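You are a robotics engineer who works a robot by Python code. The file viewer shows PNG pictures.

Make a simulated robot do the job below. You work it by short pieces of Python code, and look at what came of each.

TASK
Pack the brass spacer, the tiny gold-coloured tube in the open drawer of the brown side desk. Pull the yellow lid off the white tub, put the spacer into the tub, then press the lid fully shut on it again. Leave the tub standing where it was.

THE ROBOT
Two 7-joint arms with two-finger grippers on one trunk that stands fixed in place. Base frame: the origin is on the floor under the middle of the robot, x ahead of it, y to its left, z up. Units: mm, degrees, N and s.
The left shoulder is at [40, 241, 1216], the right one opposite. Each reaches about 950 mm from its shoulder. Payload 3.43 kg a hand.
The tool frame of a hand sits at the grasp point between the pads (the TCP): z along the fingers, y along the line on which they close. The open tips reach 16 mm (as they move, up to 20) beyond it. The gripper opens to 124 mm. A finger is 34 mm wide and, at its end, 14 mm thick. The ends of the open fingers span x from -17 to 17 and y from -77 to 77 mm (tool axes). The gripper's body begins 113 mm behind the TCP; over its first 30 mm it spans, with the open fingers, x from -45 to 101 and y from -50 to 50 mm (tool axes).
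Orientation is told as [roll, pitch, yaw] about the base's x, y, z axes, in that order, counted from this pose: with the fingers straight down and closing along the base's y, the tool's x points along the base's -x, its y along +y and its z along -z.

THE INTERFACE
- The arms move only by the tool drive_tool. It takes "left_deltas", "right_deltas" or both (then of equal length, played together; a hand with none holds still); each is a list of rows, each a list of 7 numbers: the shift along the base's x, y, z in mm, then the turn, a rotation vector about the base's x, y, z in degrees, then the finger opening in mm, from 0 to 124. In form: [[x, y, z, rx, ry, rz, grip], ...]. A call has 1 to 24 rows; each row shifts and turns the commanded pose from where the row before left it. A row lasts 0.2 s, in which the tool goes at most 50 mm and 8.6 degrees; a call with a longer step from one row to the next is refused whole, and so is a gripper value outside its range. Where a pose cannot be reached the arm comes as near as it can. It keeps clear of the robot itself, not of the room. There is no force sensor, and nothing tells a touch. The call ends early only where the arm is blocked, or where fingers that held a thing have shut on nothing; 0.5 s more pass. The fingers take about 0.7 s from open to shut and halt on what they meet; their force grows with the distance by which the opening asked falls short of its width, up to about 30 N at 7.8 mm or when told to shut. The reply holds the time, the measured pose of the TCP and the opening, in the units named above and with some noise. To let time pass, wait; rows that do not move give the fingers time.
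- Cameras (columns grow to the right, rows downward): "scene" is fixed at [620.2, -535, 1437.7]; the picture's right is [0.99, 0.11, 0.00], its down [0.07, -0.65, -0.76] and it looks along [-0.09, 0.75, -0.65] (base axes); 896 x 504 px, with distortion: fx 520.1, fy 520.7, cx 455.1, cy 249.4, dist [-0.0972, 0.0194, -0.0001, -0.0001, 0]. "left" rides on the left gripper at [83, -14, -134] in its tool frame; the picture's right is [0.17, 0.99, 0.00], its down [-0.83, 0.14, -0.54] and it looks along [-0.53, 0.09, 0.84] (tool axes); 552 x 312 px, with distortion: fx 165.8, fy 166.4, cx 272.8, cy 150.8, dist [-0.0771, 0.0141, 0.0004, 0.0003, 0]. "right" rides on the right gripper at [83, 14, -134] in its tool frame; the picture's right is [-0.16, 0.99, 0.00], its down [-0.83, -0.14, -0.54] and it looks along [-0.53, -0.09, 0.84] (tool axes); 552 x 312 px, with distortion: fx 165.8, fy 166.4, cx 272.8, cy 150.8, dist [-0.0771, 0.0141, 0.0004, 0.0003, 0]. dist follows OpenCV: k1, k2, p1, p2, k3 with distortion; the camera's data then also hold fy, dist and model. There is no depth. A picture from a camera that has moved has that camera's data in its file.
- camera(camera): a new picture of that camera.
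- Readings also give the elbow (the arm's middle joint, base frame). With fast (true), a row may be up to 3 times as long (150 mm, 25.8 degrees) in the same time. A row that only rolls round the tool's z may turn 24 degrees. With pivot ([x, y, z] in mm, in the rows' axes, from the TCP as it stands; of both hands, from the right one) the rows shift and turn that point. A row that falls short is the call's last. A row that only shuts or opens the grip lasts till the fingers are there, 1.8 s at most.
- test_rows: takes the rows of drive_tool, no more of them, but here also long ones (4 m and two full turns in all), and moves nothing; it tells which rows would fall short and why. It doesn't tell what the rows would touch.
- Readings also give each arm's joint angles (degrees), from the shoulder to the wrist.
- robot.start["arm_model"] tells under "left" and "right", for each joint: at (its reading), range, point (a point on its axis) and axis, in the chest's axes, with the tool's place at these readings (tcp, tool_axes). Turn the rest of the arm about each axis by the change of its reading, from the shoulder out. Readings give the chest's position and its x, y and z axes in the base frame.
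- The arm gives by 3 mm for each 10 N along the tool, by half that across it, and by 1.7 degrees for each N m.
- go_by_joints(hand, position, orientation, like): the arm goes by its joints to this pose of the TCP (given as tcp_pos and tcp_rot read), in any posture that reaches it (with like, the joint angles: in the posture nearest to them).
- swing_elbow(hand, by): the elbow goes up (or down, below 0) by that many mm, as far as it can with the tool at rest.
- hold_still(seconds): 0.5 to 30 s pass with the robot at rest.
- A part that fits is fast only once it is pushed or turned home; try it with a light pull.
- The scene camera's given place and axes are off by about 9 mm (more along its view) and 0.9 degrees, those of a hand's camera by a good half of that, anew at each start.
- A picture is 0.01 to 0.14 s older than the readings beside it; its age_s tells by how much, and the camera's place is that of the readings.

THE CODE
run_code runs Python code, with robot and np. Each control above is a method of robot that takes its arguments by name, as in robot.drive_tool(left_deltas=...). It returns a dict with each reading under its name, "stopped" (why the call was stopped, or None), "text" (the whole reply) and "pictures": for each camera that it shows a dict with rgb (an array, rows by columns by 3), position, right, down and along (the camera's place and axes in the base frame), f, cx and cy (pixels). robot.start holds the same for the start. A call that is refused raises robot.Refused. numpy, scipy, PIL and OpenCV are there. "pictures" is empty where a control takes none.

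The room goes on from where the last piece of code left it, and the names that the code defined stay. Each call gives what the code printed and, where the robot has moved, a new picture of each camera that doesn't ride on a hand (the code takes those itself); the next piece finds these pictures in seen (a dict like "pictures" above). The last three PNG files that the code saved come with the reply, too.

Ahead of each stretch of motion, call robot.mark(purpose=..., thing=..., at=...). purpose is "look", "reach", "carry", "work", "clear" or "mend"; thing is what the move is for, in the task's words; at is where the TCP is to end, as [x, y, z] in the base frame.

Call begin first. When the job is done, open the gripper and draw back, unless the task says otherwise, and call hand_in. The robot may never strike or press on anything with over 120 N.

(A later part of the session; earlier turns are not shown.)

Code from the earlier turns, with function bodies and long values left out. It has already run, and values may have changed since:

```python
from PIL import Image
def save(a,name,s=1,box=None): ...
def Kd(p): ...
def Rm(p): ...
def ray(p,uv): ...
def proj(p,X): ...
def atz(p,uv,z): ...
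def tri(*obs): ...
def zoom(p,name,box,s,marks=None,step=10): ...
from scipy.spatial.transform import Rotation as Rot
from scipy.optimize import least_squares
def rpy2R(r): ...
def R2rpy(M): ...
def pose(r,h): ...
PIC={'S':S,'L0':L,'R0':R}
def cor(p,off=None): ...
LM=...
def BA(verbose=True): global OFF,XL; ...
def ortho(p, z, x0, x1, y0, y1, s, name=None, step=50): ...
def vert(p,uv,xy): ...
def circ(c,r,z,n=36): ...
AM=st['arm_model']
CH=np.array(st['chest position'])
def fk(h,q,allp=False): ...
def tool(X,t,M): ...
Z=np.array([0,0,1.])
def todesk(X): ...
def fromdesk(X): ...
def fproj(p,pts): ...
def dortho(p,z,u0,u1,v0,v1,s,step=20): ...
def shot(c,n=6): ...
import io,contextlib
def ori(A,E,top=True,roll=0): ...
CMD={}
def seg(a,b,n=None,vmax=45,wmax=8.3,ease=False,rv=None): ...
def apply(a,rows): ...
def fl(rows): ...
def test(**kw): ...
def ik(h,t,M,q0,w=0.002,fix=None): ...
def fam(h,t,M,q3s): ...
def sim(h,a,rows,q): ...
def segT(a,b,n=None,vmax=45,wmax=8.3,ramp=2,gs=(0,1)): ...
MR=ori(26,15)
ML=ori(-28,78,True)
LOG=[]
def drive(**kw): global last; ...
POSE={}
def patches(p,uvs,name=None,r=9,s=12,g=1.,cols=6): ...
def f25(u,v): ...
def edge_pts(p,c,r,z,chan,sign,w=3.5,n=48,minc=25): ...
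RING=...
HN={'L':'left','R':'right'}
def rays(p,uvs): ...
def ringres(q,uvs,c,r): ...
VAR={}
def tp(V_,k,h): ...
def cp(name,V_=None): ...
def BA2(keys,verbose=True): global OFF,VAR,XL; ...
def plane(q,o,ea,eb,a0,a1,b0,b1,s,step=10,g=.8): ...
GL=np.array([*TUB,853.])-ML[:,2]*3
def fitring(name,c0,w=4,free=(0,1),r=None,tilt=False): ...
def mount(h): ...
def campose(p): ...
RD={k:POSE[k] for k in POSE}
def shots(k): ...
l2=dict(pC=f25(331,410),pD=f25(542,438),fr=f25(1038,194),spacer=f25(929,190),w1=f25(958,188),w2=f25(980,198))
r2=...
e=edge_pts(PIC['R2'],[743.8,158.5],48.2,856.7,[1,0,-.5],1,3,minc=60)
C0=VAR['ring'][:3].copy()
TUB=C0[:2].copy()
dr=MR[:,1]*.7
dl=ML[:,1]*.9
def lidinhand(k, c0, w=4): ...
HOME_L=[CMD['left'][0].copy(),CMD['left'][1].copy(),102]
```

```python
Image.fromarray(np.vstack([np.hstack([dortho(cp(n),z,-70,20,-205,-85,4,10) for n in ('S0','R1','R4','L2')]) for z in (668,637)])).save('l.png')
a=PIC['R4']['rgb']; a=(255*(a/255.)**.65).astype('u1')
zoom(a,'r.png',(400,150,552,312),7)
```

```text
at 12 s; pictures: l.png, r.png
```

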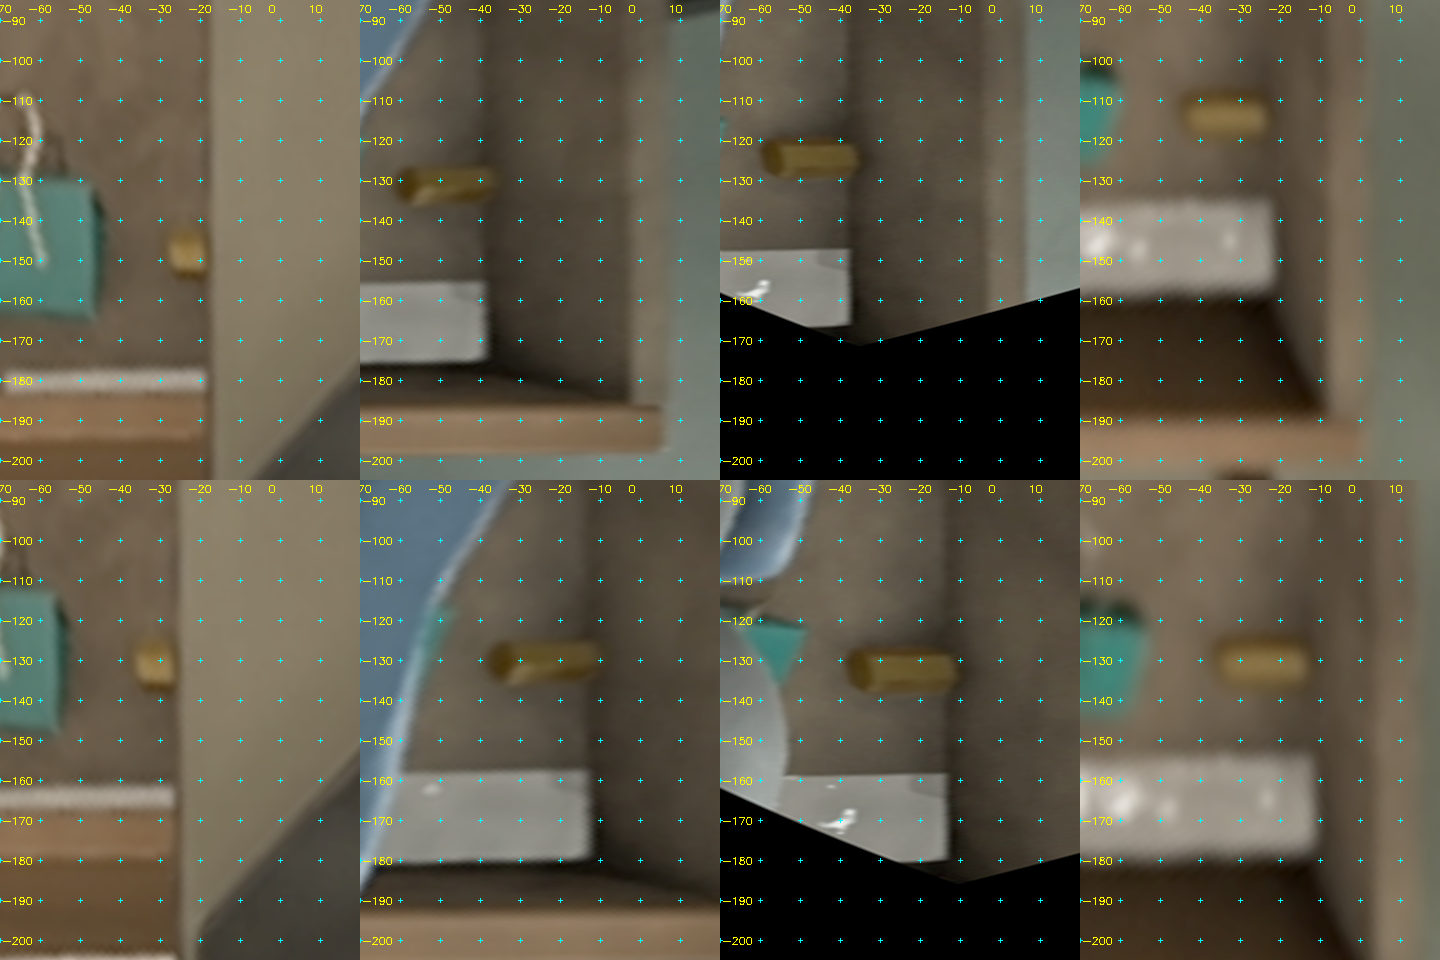

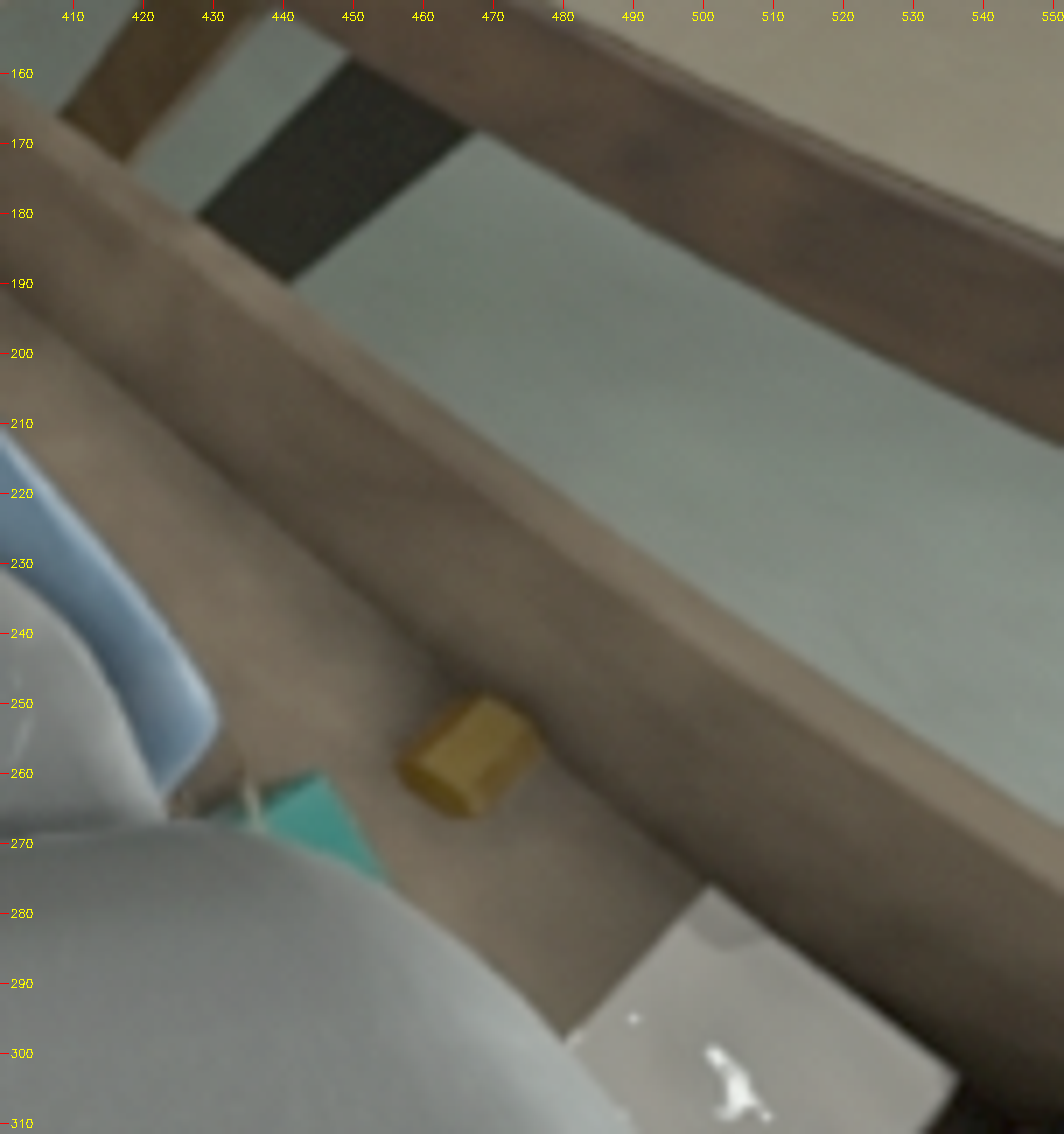

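```python
def gripper_pts(g):
    # spheres (x,y,z,r) in tool frame
    out={}
    th=np.arcsin((g/2+7-39)/117.2)
    for s in (-1,1):
        d=np.array([0,s*np.sin(th),np.cos(th)]); h=np.array([0,s*39,-104.]); nin=np.array([0,-s*np.cos(th),np.sin(th)])
        out['tip%+d'%s]=np.array([[*(h+117.2*d+[x,0,0]),7] for x in (-10,-5,0,5,10)])
        out['fin%+d'%s]=np.array([[*(h+l*d+[x,0,0]+nin*y),2] for l in np.arange(0,112,4) for x in (-10,0,10) for y in (-5,4.5 if l>82 else 1)])
    out['body']=np.array([[x,y,z,2] for x in (-43,-20,0,22) for y in np.linspace(-48,48,7) for z in (-115,-135,-155)]+[[0,0,z,45] for z in (-170,-200,-230,-245)])
    out['cam']=np.array([[85,14,-134,22],[60,10,-150,10]])
    return out
FL=631.
BOX={'floor':([-480,-190,600],[0,100,FL]),'side':([-7.5,-197,620],[1,100,674]),'front':([-480,-197,615],[1,-185,674]),'table':([0,-900,722],[600,0,747]),'desk':([-800,0,688],[100,500,747]),
'clip':([-99,-147,631],[-56,-113,650]),'gbox':([-283,-127,631],[-179,-59,660]),'bag':([-125,10,747],[-40,90,780])}
def clear(p,skip=(),tubtop=853):
    t,M,g=p; res={}
    for k,a in gripper_pts(g).items():
        X=a[:,:3]@M.T+t; D=todesk(X)
        for n,(lo,hi) in BOX.items():
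            if n in skip: continue
            e=np.maximum(np.array(lo)-D,D-np.array(hi)); d=np.linalg.norm(np.maximum(e,0),axis=1)+np.minimum(e.max(1),0)-a[:,3]
            if n not in res or d.min()<res[n][0]: res[n]=(round(float(d.min()),1),k)
        r=np.hypot(X[:,0]-TUB[0],X[:,1]-TUB[1]); zz=np.clip(X[:,2],747,tubtop)
        d=np.hypot(r-(48.5+5*(zz-747)/106),X[:,2]-zz)-a[:,3]-1
        if 'tub' not in res or d.min()<res['tub'][0]: res['tub']=(round(float(d.min()),1),k)
    return res
def pathclear(a,rows,g0=None):
    best={}; a=[a[0],a[1],a[2] if g0 is None else g0]
    for i,r in enumerate(rows):
        for f in (.33,.67,1):
            p=apply(a,[[*(np.array(r[:6])*f),a[2]+(r[6]-a[2])*f]])
            for n,(d,k) in clear(p).items():
                if n not in best or d<best[n][0]: best[n]=(d,k,i+1)
        a=apply(a,[r])
    return best
SH=CH+np.array(AM['right']['point'][1])
def wrist(p): return np.linalg.norm(p[0]-245*p[1][:,2]-SH)
def grasp(A,E,mid,g,roll=0):
    M=ori(A,E,True,roll); zc=-104+np.sqrt(117.2**2-(g/2+7-39)**2)
    return [fromdesk(mid)-M@[-10,0,zc],M,g]
for A,E in [(-12,36),(-12,40),(-14,38),(-14,41),(-14,44),(-15,41),(-16,41)]:
    p=grasp(A,E,[-33,-131,638.5],20); print(A,E,wrist(p).round(1),{k:v for k,v in clear(p).items() if v[0]<25})
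def smooth(keys,n=None,vmax=42,wmax=8.2,ramp=2,blend=.35):
    # flowing path through key poses [t,M,g]: overlapping segments
    segs=[]
    for a,b in zip(keys[:-1],keys[1:]): segs.append(np.array(segT(a,b,vmax=b[3] if len(b)>3 else vmax,wmax=wmax,ramp=ramp)))
    out=None; gprev=keys[0][2]
    for s in segs:
        s=s.copy(); g=s[:,6].copy(); s[:,6]=np.diff(np.r_[gprev,g]); gprev=g[-1]
        if out is None: out=s
        else:
            k=min(ramp,len(s)-1,len(out)-1)
            if k>0: out[-k:]+=s[:k]
            out=np.vstack([out,s[k:]])
    out[:,6]=np.clip(keys[0][2]+np.cumsum(out[:,6]),0,124)
    e=apply(keys[0],out[:-1].tolist()); out[-1,3:6]=Rot.from_matrix(keys[-1][1]@e[1].T).as_rotvec(degrees=True)
    return out.tolist()
gS=grasp(-14,40,[-33,-131,638.5],20); preS=[gS[0]-gS[1][:,2]*22+Z*22,gS[1],20]
a0=[CMD['right'][0],CMD['right'][1],124]
rr=smooth([a0,[a0[0]-MR[:,2]*92,MR,124,30],preS]); print(len(rr),pathclear(a0,rr))
ASIDE=[HOME_L[0]+[-10,140,60],HOME_L[1],102]
rl=smooth([CMD['left'],[CMD['left'][0]+Z*30,HOME_L[1],102,15],ASIDE+[30]]); print(len(rl),np.round(rl,1))
rr=[[0,0,0,0,0,0,115],[0,0,0,0,0,0,124]]+rr
rl=rl+[[0,0,0,0,0,0,102]]*(len(rr)-len(rl))
test(left=rl+[[0,0,0,0,0,0,102]]*4,right=rr+seg(preS,gS,n=4)); print(np.round(rr,1))
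```

```text
-12 36 694.9 {'floor': (0.5, 'tip-1'), 'side': (0.1, 'tip+1'), 'front': (-0.4, 'fin+1'), 'clip': (-2.2, 'fin-1')}
-12 40 694.5 {'floor': (0.5, 'tip-1'), 'side': (-0.8, 'tip+1'), 'front': (2.1, 'fin+1'), 'clip': (-1.6, 'fin-1')}
-14 38 697.7 {'floor': (0.5, 'tip-1'), 'side': (-0.0, 'tip+1'), 'front': (1.6, 'fin+1'), 'clip': (-1.4, 'fin-1')}
-14 41 697.7 {'floor': (0.5, 'tip-1'), 'side': (-0.8, 'tip+1'), 'front': (3.5, 'fin+1'), 'clip': (-0.9, 'fin-1')}
-14 44 698.5 {'floor': (0.5, 'tip-1'), 'side': (-1.5, 'tip+1'), 'front': (5.7, 'fin+1'), 'clip': (-0.4, 'fin-1')}
-15 41 699.3 {'floor': (0.5, 'tip-1'), 'side': (-0.6, 'tip+1'), 'front': (3.8, 'fin+1'), 'clip': (-0.6, 'fin-1')}
-16 41 701.0 {'floor': (0.5, 'tip-1'), 'side': (-0.4, 'tip+1'), 'front': (4.2, 'fin+1'), 'clip': (-0.5, 'fin-1')}
12 {'floor': (36.6, 'tip-1', 12), 'side': (19.9, 'tip+1', 12), 'front': (19.4, 'fin+1', 12), 'table': (36.3, 'tip+1', 12), 'desk': (28.1, 'tip-1', 1), 'clip': (17.6, 'tip-1', 12), 'gbox': (71.4, 'body', 12), 'bag': (-4.9, 'tip+1', 1), 'tub': (4.3, 'fin-1', 1)}
8 [[  0.    0.   15.    0.    0.    0.  102. ]
 [ -0.7   9.3  15.9   0.    0.    0.  102. ]
 [ -1.3  18.7   1.9   0.    0.    0.  102. ]
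 [ -2.   28.    2.8   0.    0.    0.  102. ]
 [ -2.   28.    2.8   0.    0.    0.  102. ]
 [ -2.   28.    2.8   0.    0.    0.  102. ]
 [ -1.3  18.7   1.9   0.    0.    0.  102. ]
 [ -0.7   9.3   0.9   0.    0.    0.  102. ]]
every row is in reach
[[ 0.000e+00  0.000e+00  0.000e+00  0.000e+00  0.000e+00  0.000e+00
   1.150e+02]
 [ 0.000e+00  0.000e+00  0.000e+00  0.000e+00  0.000e+00  0.000e+00
   1.240e+02]
 [-6.700e+00 -3.200e+00  2.000e+00 -0.000e+00  0.000e+00  0.000e+00
   1.240e+02]
 [-1.330e+01 -6.500e+00  4.000e+00 -0.000e+00  0.000e+00  0.000e+00
   1.240e+02]
 [-2.000e+01 -9.700e+00  6.000e+00 -0.000e+00  0.000e+00  0.000e+00
   1.240e+02]
 [-2.000e+01 -9.700e+00  6.000e+00 -0.000e+00  0.000e+00  0.000e+00
   1.240e+02]
 [-9.600e+00 -1.650e+01 -3.100e+00 -1.000e-01  1.400e+00 -2.200e+00
   1.182e+02]
 [ 7.000e-01 -2.320e+01 -1.220e+01 -3.000e-01  2.800e+00 -4.400e+00
   1.067e+02]
 [ 1.110e+01 -2.990e+01 -2.130e+01 -4.000e-01  4.200e+00 -6.600e+00
   8.930e+01]
 [ 1.110e+01 -2.990e+01 -2.130e+01 -4.000e-01  4.200e+00 -6.600e+00
   7.200e+01]
 [ 1.110e+01 -2.990e+01 -2.130e+01 -4.000e-01  4.200e+00 -6.600e+00
   5.470e+01]
 [ 1.110e+01 -2.990e+01 -2.130e+01 -4.000e-01  4.200e+00 -6.600e+00
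   3.730e+01]
 [ 7.400e+00 -1.990e+01 -1.420e+01 -3.000e-01  2.800e+00 -4.400e+00
   2.580e+01]
 [ 3.700e+00 -1.000e+01 -7.100e+00 -1.000e-01  1.400e+00 -2.200e+00
   2.000e+01]]
at 12 s; pictures: scene
```

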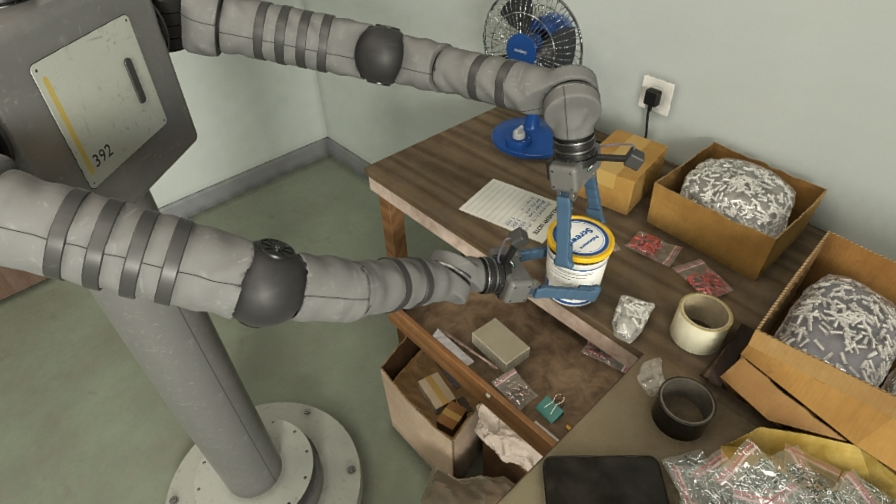

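```python
np.set_printoptions(suppress=True,linewidth=160)
BOX['bag']=([-110,10,747],[-40,90,775])
rr=smooth([a0,[a0[0]-MR[:,2]*95,MR,124,30],preS])
for r,g in zip(rr,[124,124,124,124,124,105,70,40,20,20,20,20]): r[6]=g
for lag in (0,4):
    r2_=[r[:6]+[rr[max(0,i-lag)][6]] for i,r in enumerate(rr)]
    print(lag,pathclear(a0,r2_)); print([clear(apply(a0,r2_[:i+1]))['tub'][0] for i in range(9)])
rr=[[0,0,0,0,0,0,124]]+rr
rl=[[0,0,0,0,0,0,102],[0,0,8,0,0,0,102]]+smooth([[CMD['left'][0]+Z*8,HOME_L[1],102],[CMD['left'][0]+Z*30,HOME_L[1],102,15],ASIDE+[25]])
rl=rl+[[0,0,0,0,0,0,102]]*(len(rr)-len(rl)); print(len(rl),len(rr))
r=test(left=rl,right=rr)
```

```text
0 {'floor': (36.6, 'tip-1', 12), 'side': (19.9, 'tip+1', 12), 'front': (19.4, 'fin+1', 12), 'table': (36.3, 'tip+1', 12), 'desk': (28.1, 'tip-1', 1), 'clip': (17.6, 'tip-1', 12), 'gbox': (71.4, 'body', 12), 'bag': (2.1, 'tip+1', 1), 'tub': (4.3, 'fin-1', 1)}
[5.7, 9.3, 17.3, 30.6, 33.1, 21.6, 22.5, 53.7, 91.0]
4 {'floor': (35.7, 'tip+1', 12), 'side': (15.1, 'tip+1', 12), 'front': (10.0, 'tip+1', 11), 'table': (27.4, 'tip+1', 11), 'desk': (28.1, 'tip-1', 1), 'clip': (16.7, 'tip-1', 12), 'gbox': (62.0, 'tip-1', 9), 'bag': (2.1, 'tip+1', 1), 'tub': (4.3, 'fin-1', 1)}
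[5.7, 9.3, 17.3, 30.6, 33.1, 25.7, 14.5, 19.9, 41.1]
13 13
every row is in reach
at 12 s; pictures: scene
```

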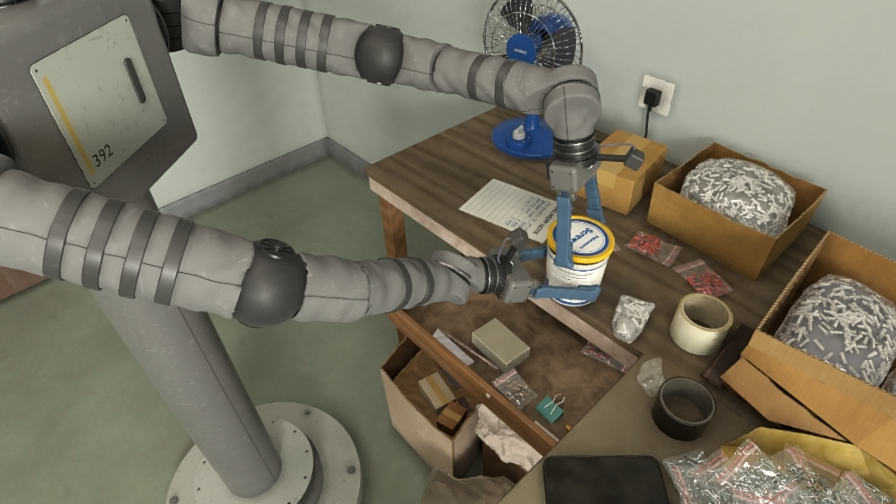

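```python
robot.mark(purpose='reach',thing='brass spacer',at=[float(x) for x in preS[0]])
drive(left=rl,right=rr); shots(5)
lidinhand(5,C0+POSE[5]['left'][0]-POSE[3]['left'][0],6)
save(PIC['L5']['rgb'],'l.png',2); save(PIC['R5']['rgb'],'r.png',2.5); zoom(PIC['S5'],'s.png',(420,200,660,470),4,step=20)
```

```text
stopped None t 15.7
left [733.4 299.4 915.1] err [ 0.8  0.8 -0.8] [-0.01 -0.22  0.02] grip 115.7 [75.2, 30.4, -67.5, 52.1, -137.2, 98.0, -39.3]
right [727.6 -60.2 686.9] err [-1.1  0.5 -2.5] [ 0.19 -0.05 -0.07] grip 19.7 [57.9, 2.1, -100.2, 47.0, 29.7, -64.0, -61.9]
left cam-derived [733.4 303.4 916.7] minus cmd [0.8 4.8 0.8] [ 0.04 -0.3   0.14]
right cam-derived [728.9 -59.6 688.3] minus cmd [ 0.2  1.1 -1.2] [ 0.12 -0.09 -0.14]
L5 centre [733.7 304.  901.5] tilt [ 0.2 -0.5] in hand [-3.2 -0.6 14.8] n 27 0.06
at 16 s; pictures: scene, l.png, r.png, s.png
```

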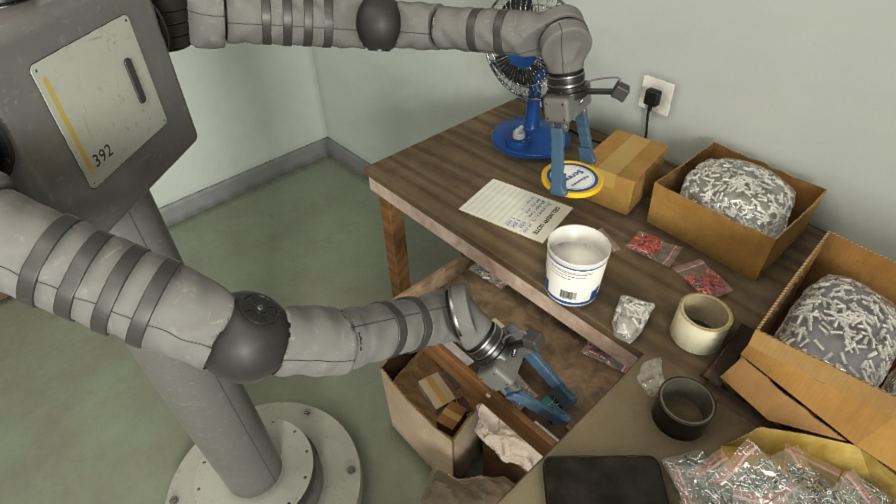

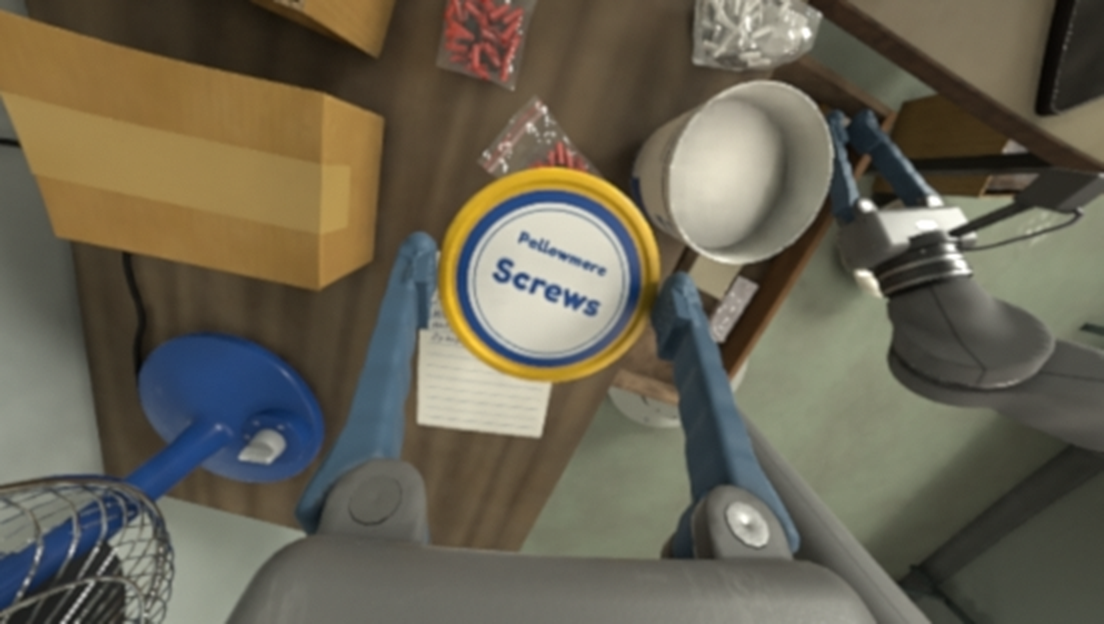

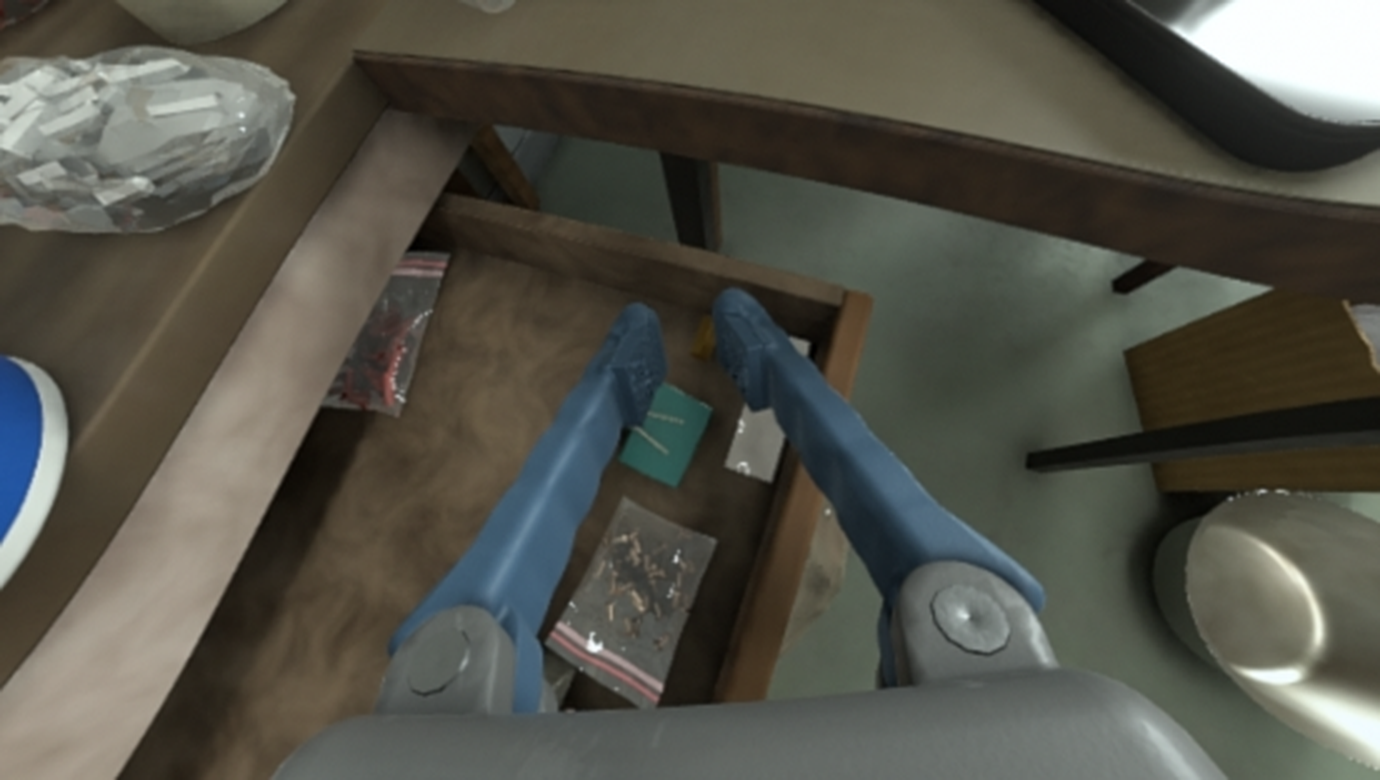

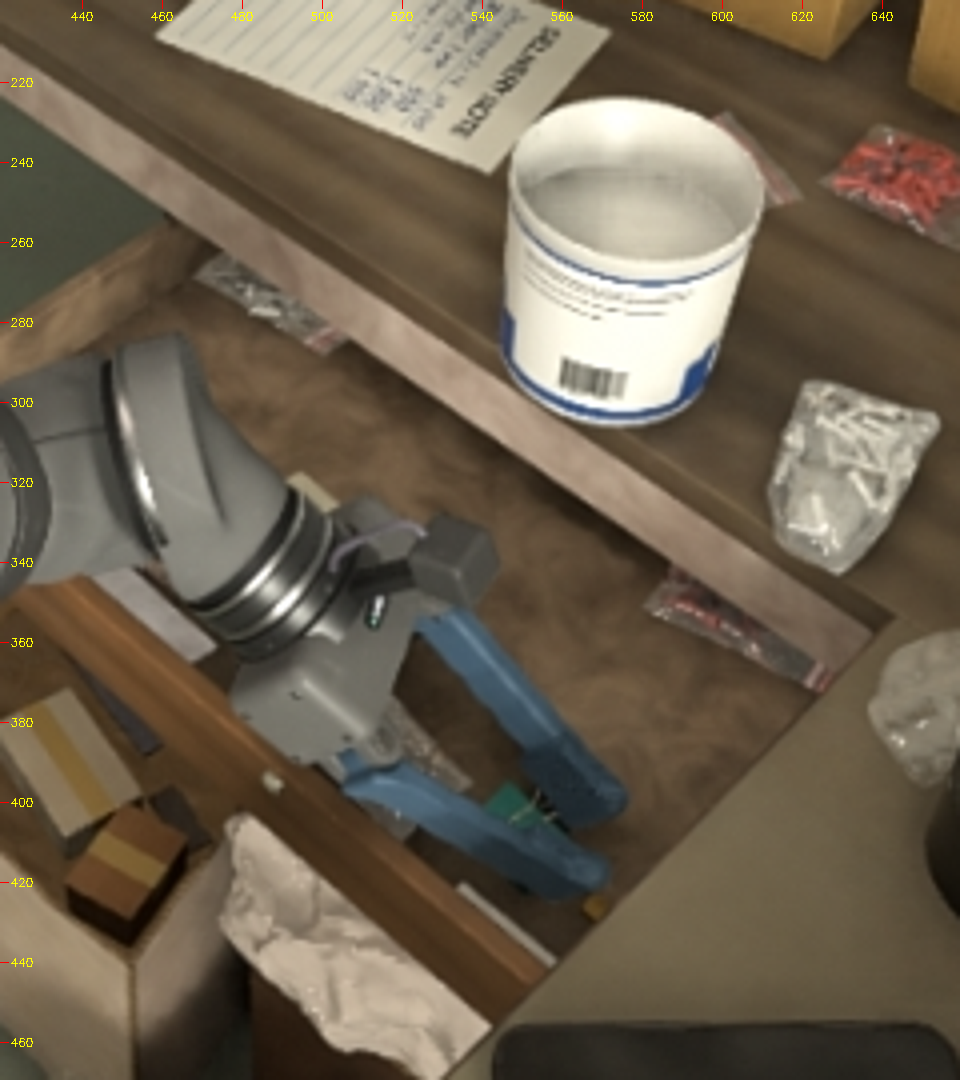

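```python
r=robot.camera(camera='left'); print(r['text']); p=r['pictures']['left']; p['cam']='left'; PIC['L6']=p
r=robot.camera(camera='scene'); p=r['pictures']['scene']; p['cam']='scene'; PIC['S6']=p
POSE[6]={'left':campose(PIC['L6']),'right':POSE[5]['right']}
lidinhand(5,np.array([733.7,304,901.5]),4);lidinhand(6,np.array([733.7,304,901.5]),4)
print(np.round(rl,2))
zoom(PIC['S6'],'s.png',(530,130,620,215),11); zoom(PIC['L6'],'l.png',(190,75,360,200),7)
```

```text
taken
L5 centre [733.7 304.  901.2] tilt [-0.3 -0.2] in hand [-3.3 -0.6 15.1] n 48 0.03
L6 centre [733.7 304.  901.4] tilt [-0.5 -0.2] in hand [-3.3 -0.6 14.9] n 48 0.03
[[  0.     0.     0.     0.     0.     0.   102.  ]
 [  0.     0.     8.     0.     0.     0.   102.  ]
 [  0.     0.    11.     0.     0.     0.   102.  ]
 [ -0.56   7.78  11.78   0.     0.     0.   102.  ]
 [ -1.11  15.56   1.56   0.     0.     0.   102.  ]
 [ -1.67  23.33   2.33   0.     0.     0.   102.  ]
 [ -1.67  23.33   2.33   0.     0.     0.   102.  ]
 [ -1.67  23.33   2.33   0.     0.     0.   102.  ]
 [ -1.67  23.33   2.33   0.     0.     0.   102.  ]
 [ -1.11  15.56   1.56   0.     0.     0.   102.  ]
 [ -0.56   7.78   0.78   0.     0.     0.   102.  ]
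 [  0.     0.     0.     0.     0.     0.   102.  ]
 [  0.     0.     0.     0.     0.     0.   102.  ]]
at 16 s; pictures: s.png, l.png
```

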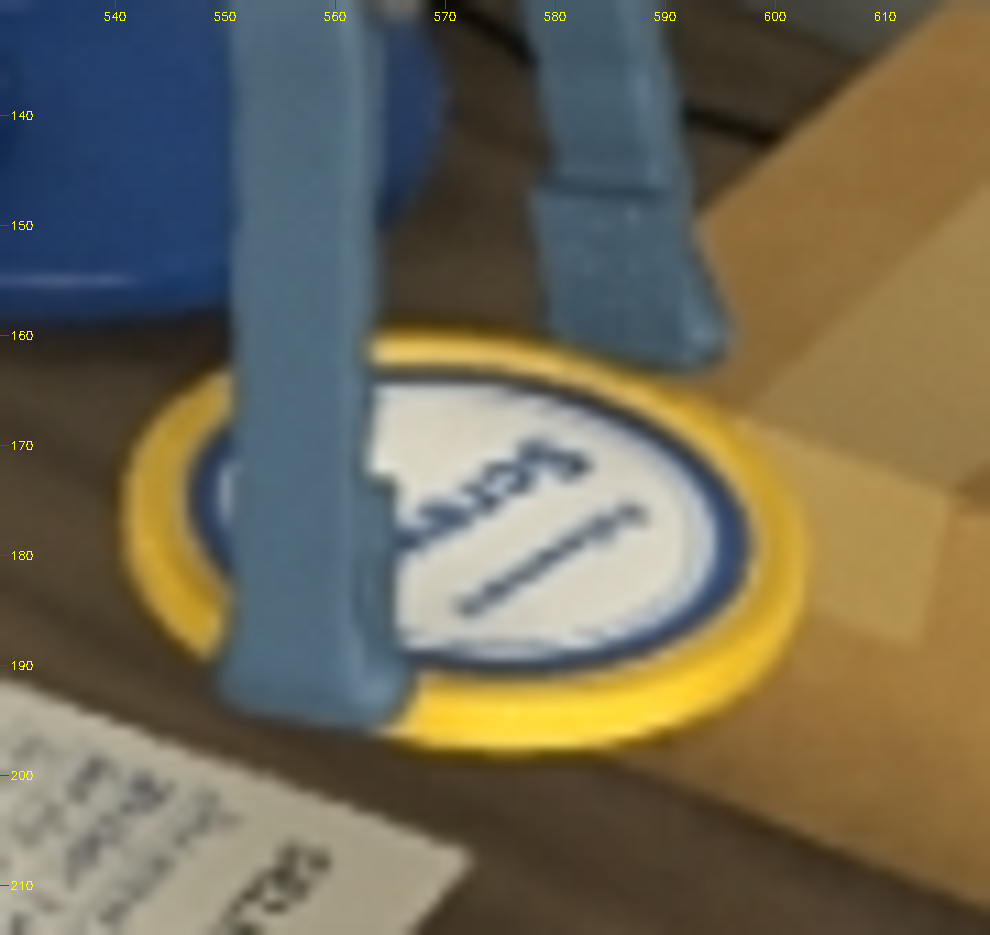

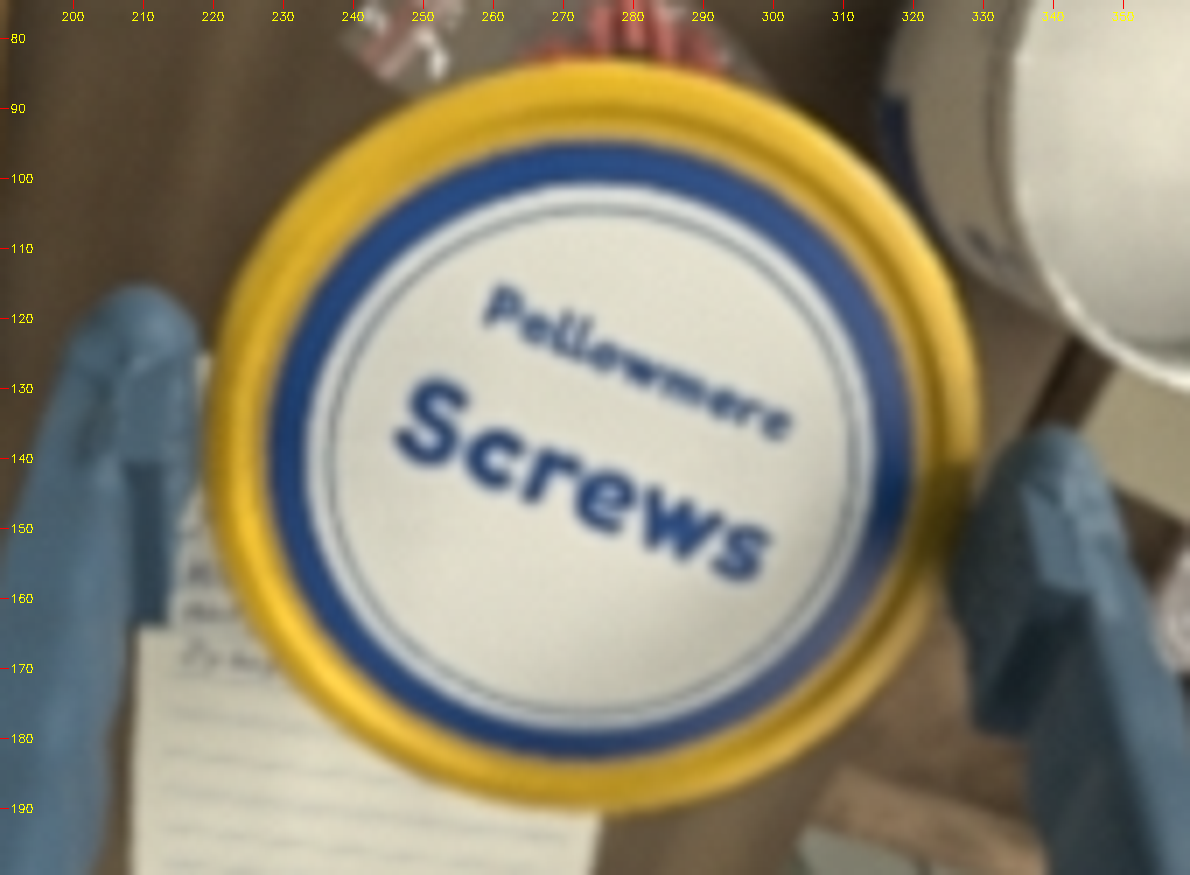

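```python
rec=[]
for i in range(24):
    r=robot.camera(camera='left'); p=r['pictures']['left']; p['cam']='left'; PIC['L6']=p; POSE[6]['left']=campose(p)
    with contextlib.redirect_stdout(io.StringIO()): x=fitring('L6',np.array([733.7,304,901.3]),free=(0,1,2))
    rec.append([p['age_s'],*x,*p['position']])
rec=np.array(rec); print(rec.round(2)); print(np.polyfit(rec[:,0],rec[:,3],1)); print(r.keys())
print(LOG[-1]['text'])
```

```text
[[   0.12  733.71  304.03  901.14  786.3   290.7  1065.3 ]
 [   0.12  733.71  304.06  901.11  786.3   290.7  1065.3 ]
 [   0.12  733.71  304.03  901.12  786.3   290.7  1065.3 ]
 [   0.12  733.68  304.03  901.12  786.3   290.7  1065.3 ]
 [   0.12  733.68  304.03  901.1   786.3   290.7  1065.3 ]
 [   0.12  733.69  304.04  901.11  786.3   290.7  1065.3 ]
 [   0.12  733.69  304.04  901.09  786.3   290.7  1065.3 ]
 [   0.12  733.72  304.04  901.14  786.3   290.7  1065.3 ]
 [   0.12  733.68  304.06  901.12  786.3   290.7  1065.3 ]
 [   0.12  733.71  304.04  901.14  786.3   290.7  1065.3 ]
 [   0.12  733.69  304.05  901.11  786.3   290.7  1065.3 ]
 [   0.12  733.69  304.05  901.09  786.3   290.7  1065.3 ]
 [   0.12  733.69  304.06  901.13  786.3   290.7  1065.3 ]
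 [   0.12  733.72  304.02  901.15  786.3   290.7  1065.3 ]
 [   0.12  733.69  304.05  901.13  786.3   290.7  1065.3 ]
 [   0.12  733.69  304.05  901.11  786.3   290.7  1065.3 ]
 [   0.12  733.7   304.05  901.14  786.3   290.7  1065.3 ]
 [   0.12  733.71  304.06  901.17  786.3   290.7  1065.3 ]
 [   0.12  733.72  304.04  901.17  786.3   290.7  1065.3 ]
 [   0.12  733.7   304.04  901.15  786.3   290.7  1065.3 ]
 [   0.12  733.71  304.05  901.16  786.3   290.7  1065.3 ]
 [   0.12  733.7   304.05  901.18  786.3   290.7  1065.3 ]
 [   0.12  733.7   304.04  901.13  786.3   290.7  1065.3 ]
 [   0.12  733.7   304.04  901.14  786.3   290.7  1065.3 ]]
code35:7: RankWarning: Polyfit may be poorly conditioned
  rec=np.array(rec); print(rec.round(2)); print(np.polyfit(rec[:,0],rec[:,3],1)); print(r.keys())
[3754.71692987  450.56603158]
dict_keys(['stopped', 'text', 'taken', 'pictures'])
time_s: 15.7
left_tcp_pos: [733.4, 299.4, 915.1]
left_tcp_rot: [-0.1, 12.2, 152.0]
left_grip_width: 115.7
left_joint angles: [75.2, 30.4, -67.5, 52.1, -137.2, 98.0, -39.3]
left_elbow: [360.7, 401.4, 1144.0]
right_tcp_pos: [727.6, -60.2, 686.9]
right_tcp_rot: [-0.3, 50.0, 165.7]
right_grip_width: 19.7
right_joint angles: [57.9, 2.1, -100.2, 47.0, 29.7, -64.0, -61.9]
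right_elbow: [347.7, -223.4, 1016.6]
left joints allow a turn about the tool's z of: [140.0, -220.0]
right joints allow a turn about the tool's z of: [270.0, -130.0]
chest position: [-0.3, 0.2, 1215.4]
chest axes: [[1.0, 0.0, 0.0], [0.0, 1.0, 0.0], [0.0, 0.0, 1.0]]
at 16 s; pictures: none, as the robot has not moved
```

```python
d=np.array([-38,28,-141.]); w=np.array([.31,.33,.25,.11])
rl=[[*(d*x),0,0,0,102] for x in w]
r=test(left=rl)
if 'every row' in r['text']:
    robot.mark(purpose='mend',thing='yellow lid',at=[float(x) for x in CMD['left'][0]+d])
    drive(left=rl); shots(7)
    lidinhand(7,np.array([733.7,304,901.2])+POSE[7]['left'][0]-POSE[5]['left'][0],6)
    save(PIC['L7']['rgb'],'l.png',2); zoom(PIC['S7'],'s.png',(480,160,620,270),7)
```

```text
every row is in reach
stopped None t 17.1
left [696.9 329.4 774.1] err [ 2.3  2.8 -0.8] [-0.05 -0.31  0.02] grip 115.7 [60.5, 32.9, -63.4, 53.1, -136.9, 84.0, -36.6]
right [727.6 -60.1 687. ] err [-1.1  0.6 -2.4] [ 0.12 -0.03 -0.15] grip 19.7 [57.9, 2.1, -100.1, 47.0, 29.7, -64.1, -61.9]
left cam-derived [697.2 330.7 776.1] minus cmd [2.6 4.1 1.1] [-0.01 -0.32  0.06]
right cam-derived [728.9 -59.5 688.4] minus cmd [ 0.2  1.2 -1.1] [ 0.08 -0.1  -0.16]
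L7 centre [697.5 331.2 760.8] tilt [-0.5 -0.3] in hand [-3.2 -0.6 14.9] n 48 0.07
at 17 s; pictures: scene, l.png, s.png
```

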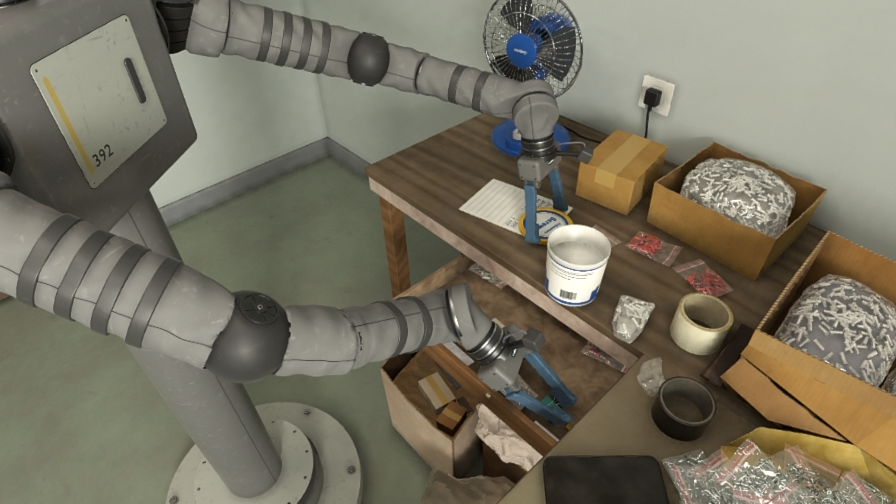

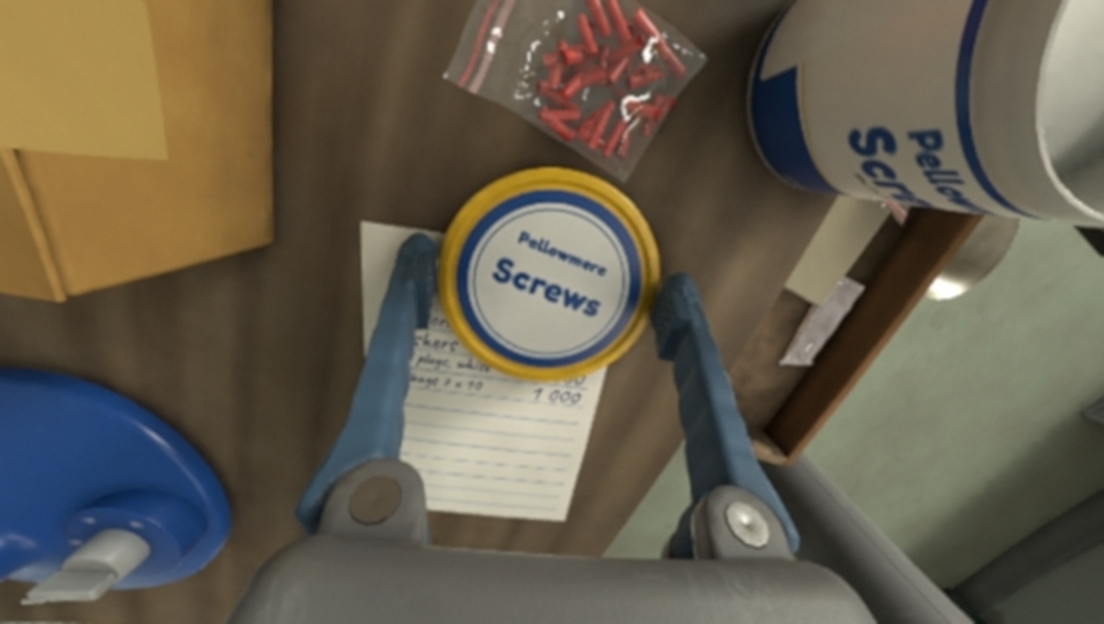

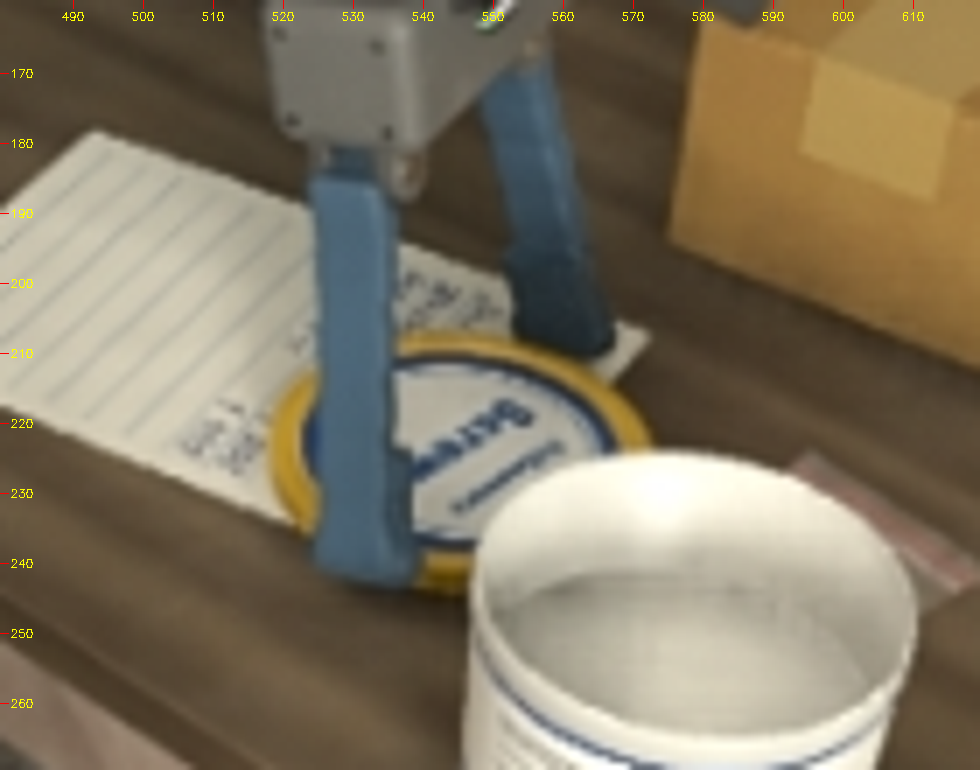

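```python
PIC['R5']=shot('right',12); POSE[5]['right']=campose(PIC['R5'])
r5=dict(fr=f25(875,296),clip1=f25(675,488),clip2=f25(715,405),bag1=f25(623,497),w2=f25(812,340),bag2=f25(717,538),w3=f25(725,466),w4=f25(773,483),dc=f25(354,49),clip3=f25(619,459),clip4=f25(666,382),fi=f25(846,289))
patches(PIC['R5'],r5,'l.png',g=.7)
q=cp('R5')
for n,uv in r5.items():
    if n in XL: print(n,(proj(q,XL[n])[0]-uv).round(1))
def overlay(q,t,M,g,box,s,name,extra=None,gam=.7):
    a=(255*(q['rgb']/255.)**gam).astype('u1'); mk=[]
    for k,pts in gripper_pts(g).items():
        if k[:3]!='tip': continue
        for p_ in pts[[0,-1]]:
            c=t+M@p_[:3]; d=c-q['position']; d/=np.linalg.norm(d); e1=np.cross(d,Z); e1/=np.linalg.norm(e1); e2=np.cross(d,e1)
            an=np.linspace(0,6.28,20)[:,None]; mk+=list(proj(q,c+7*(np.cos(an)*e1+np.sin(an)*e2)))
    if extra is not None: mk+=list(proj(q,extra))
    zoom(a,name,box,s,mk)
overlay(q,*POSE[5]['right'],19.7,(230,100,355,205),10,'r.png')
overlay(cp('S5'),*POSE[5]['right'],19.7,(520,370,600,450),12,'s.png')
```

```text
fr [-1.7 -0.2]
clip1 [-1.5  0.3]
clip2 [-1.4  1.7]
bag1 [-1.7  0.5]
w2 [-1.6  0.4]
at 17 s; pictures: l.png, r.png, s.png
```

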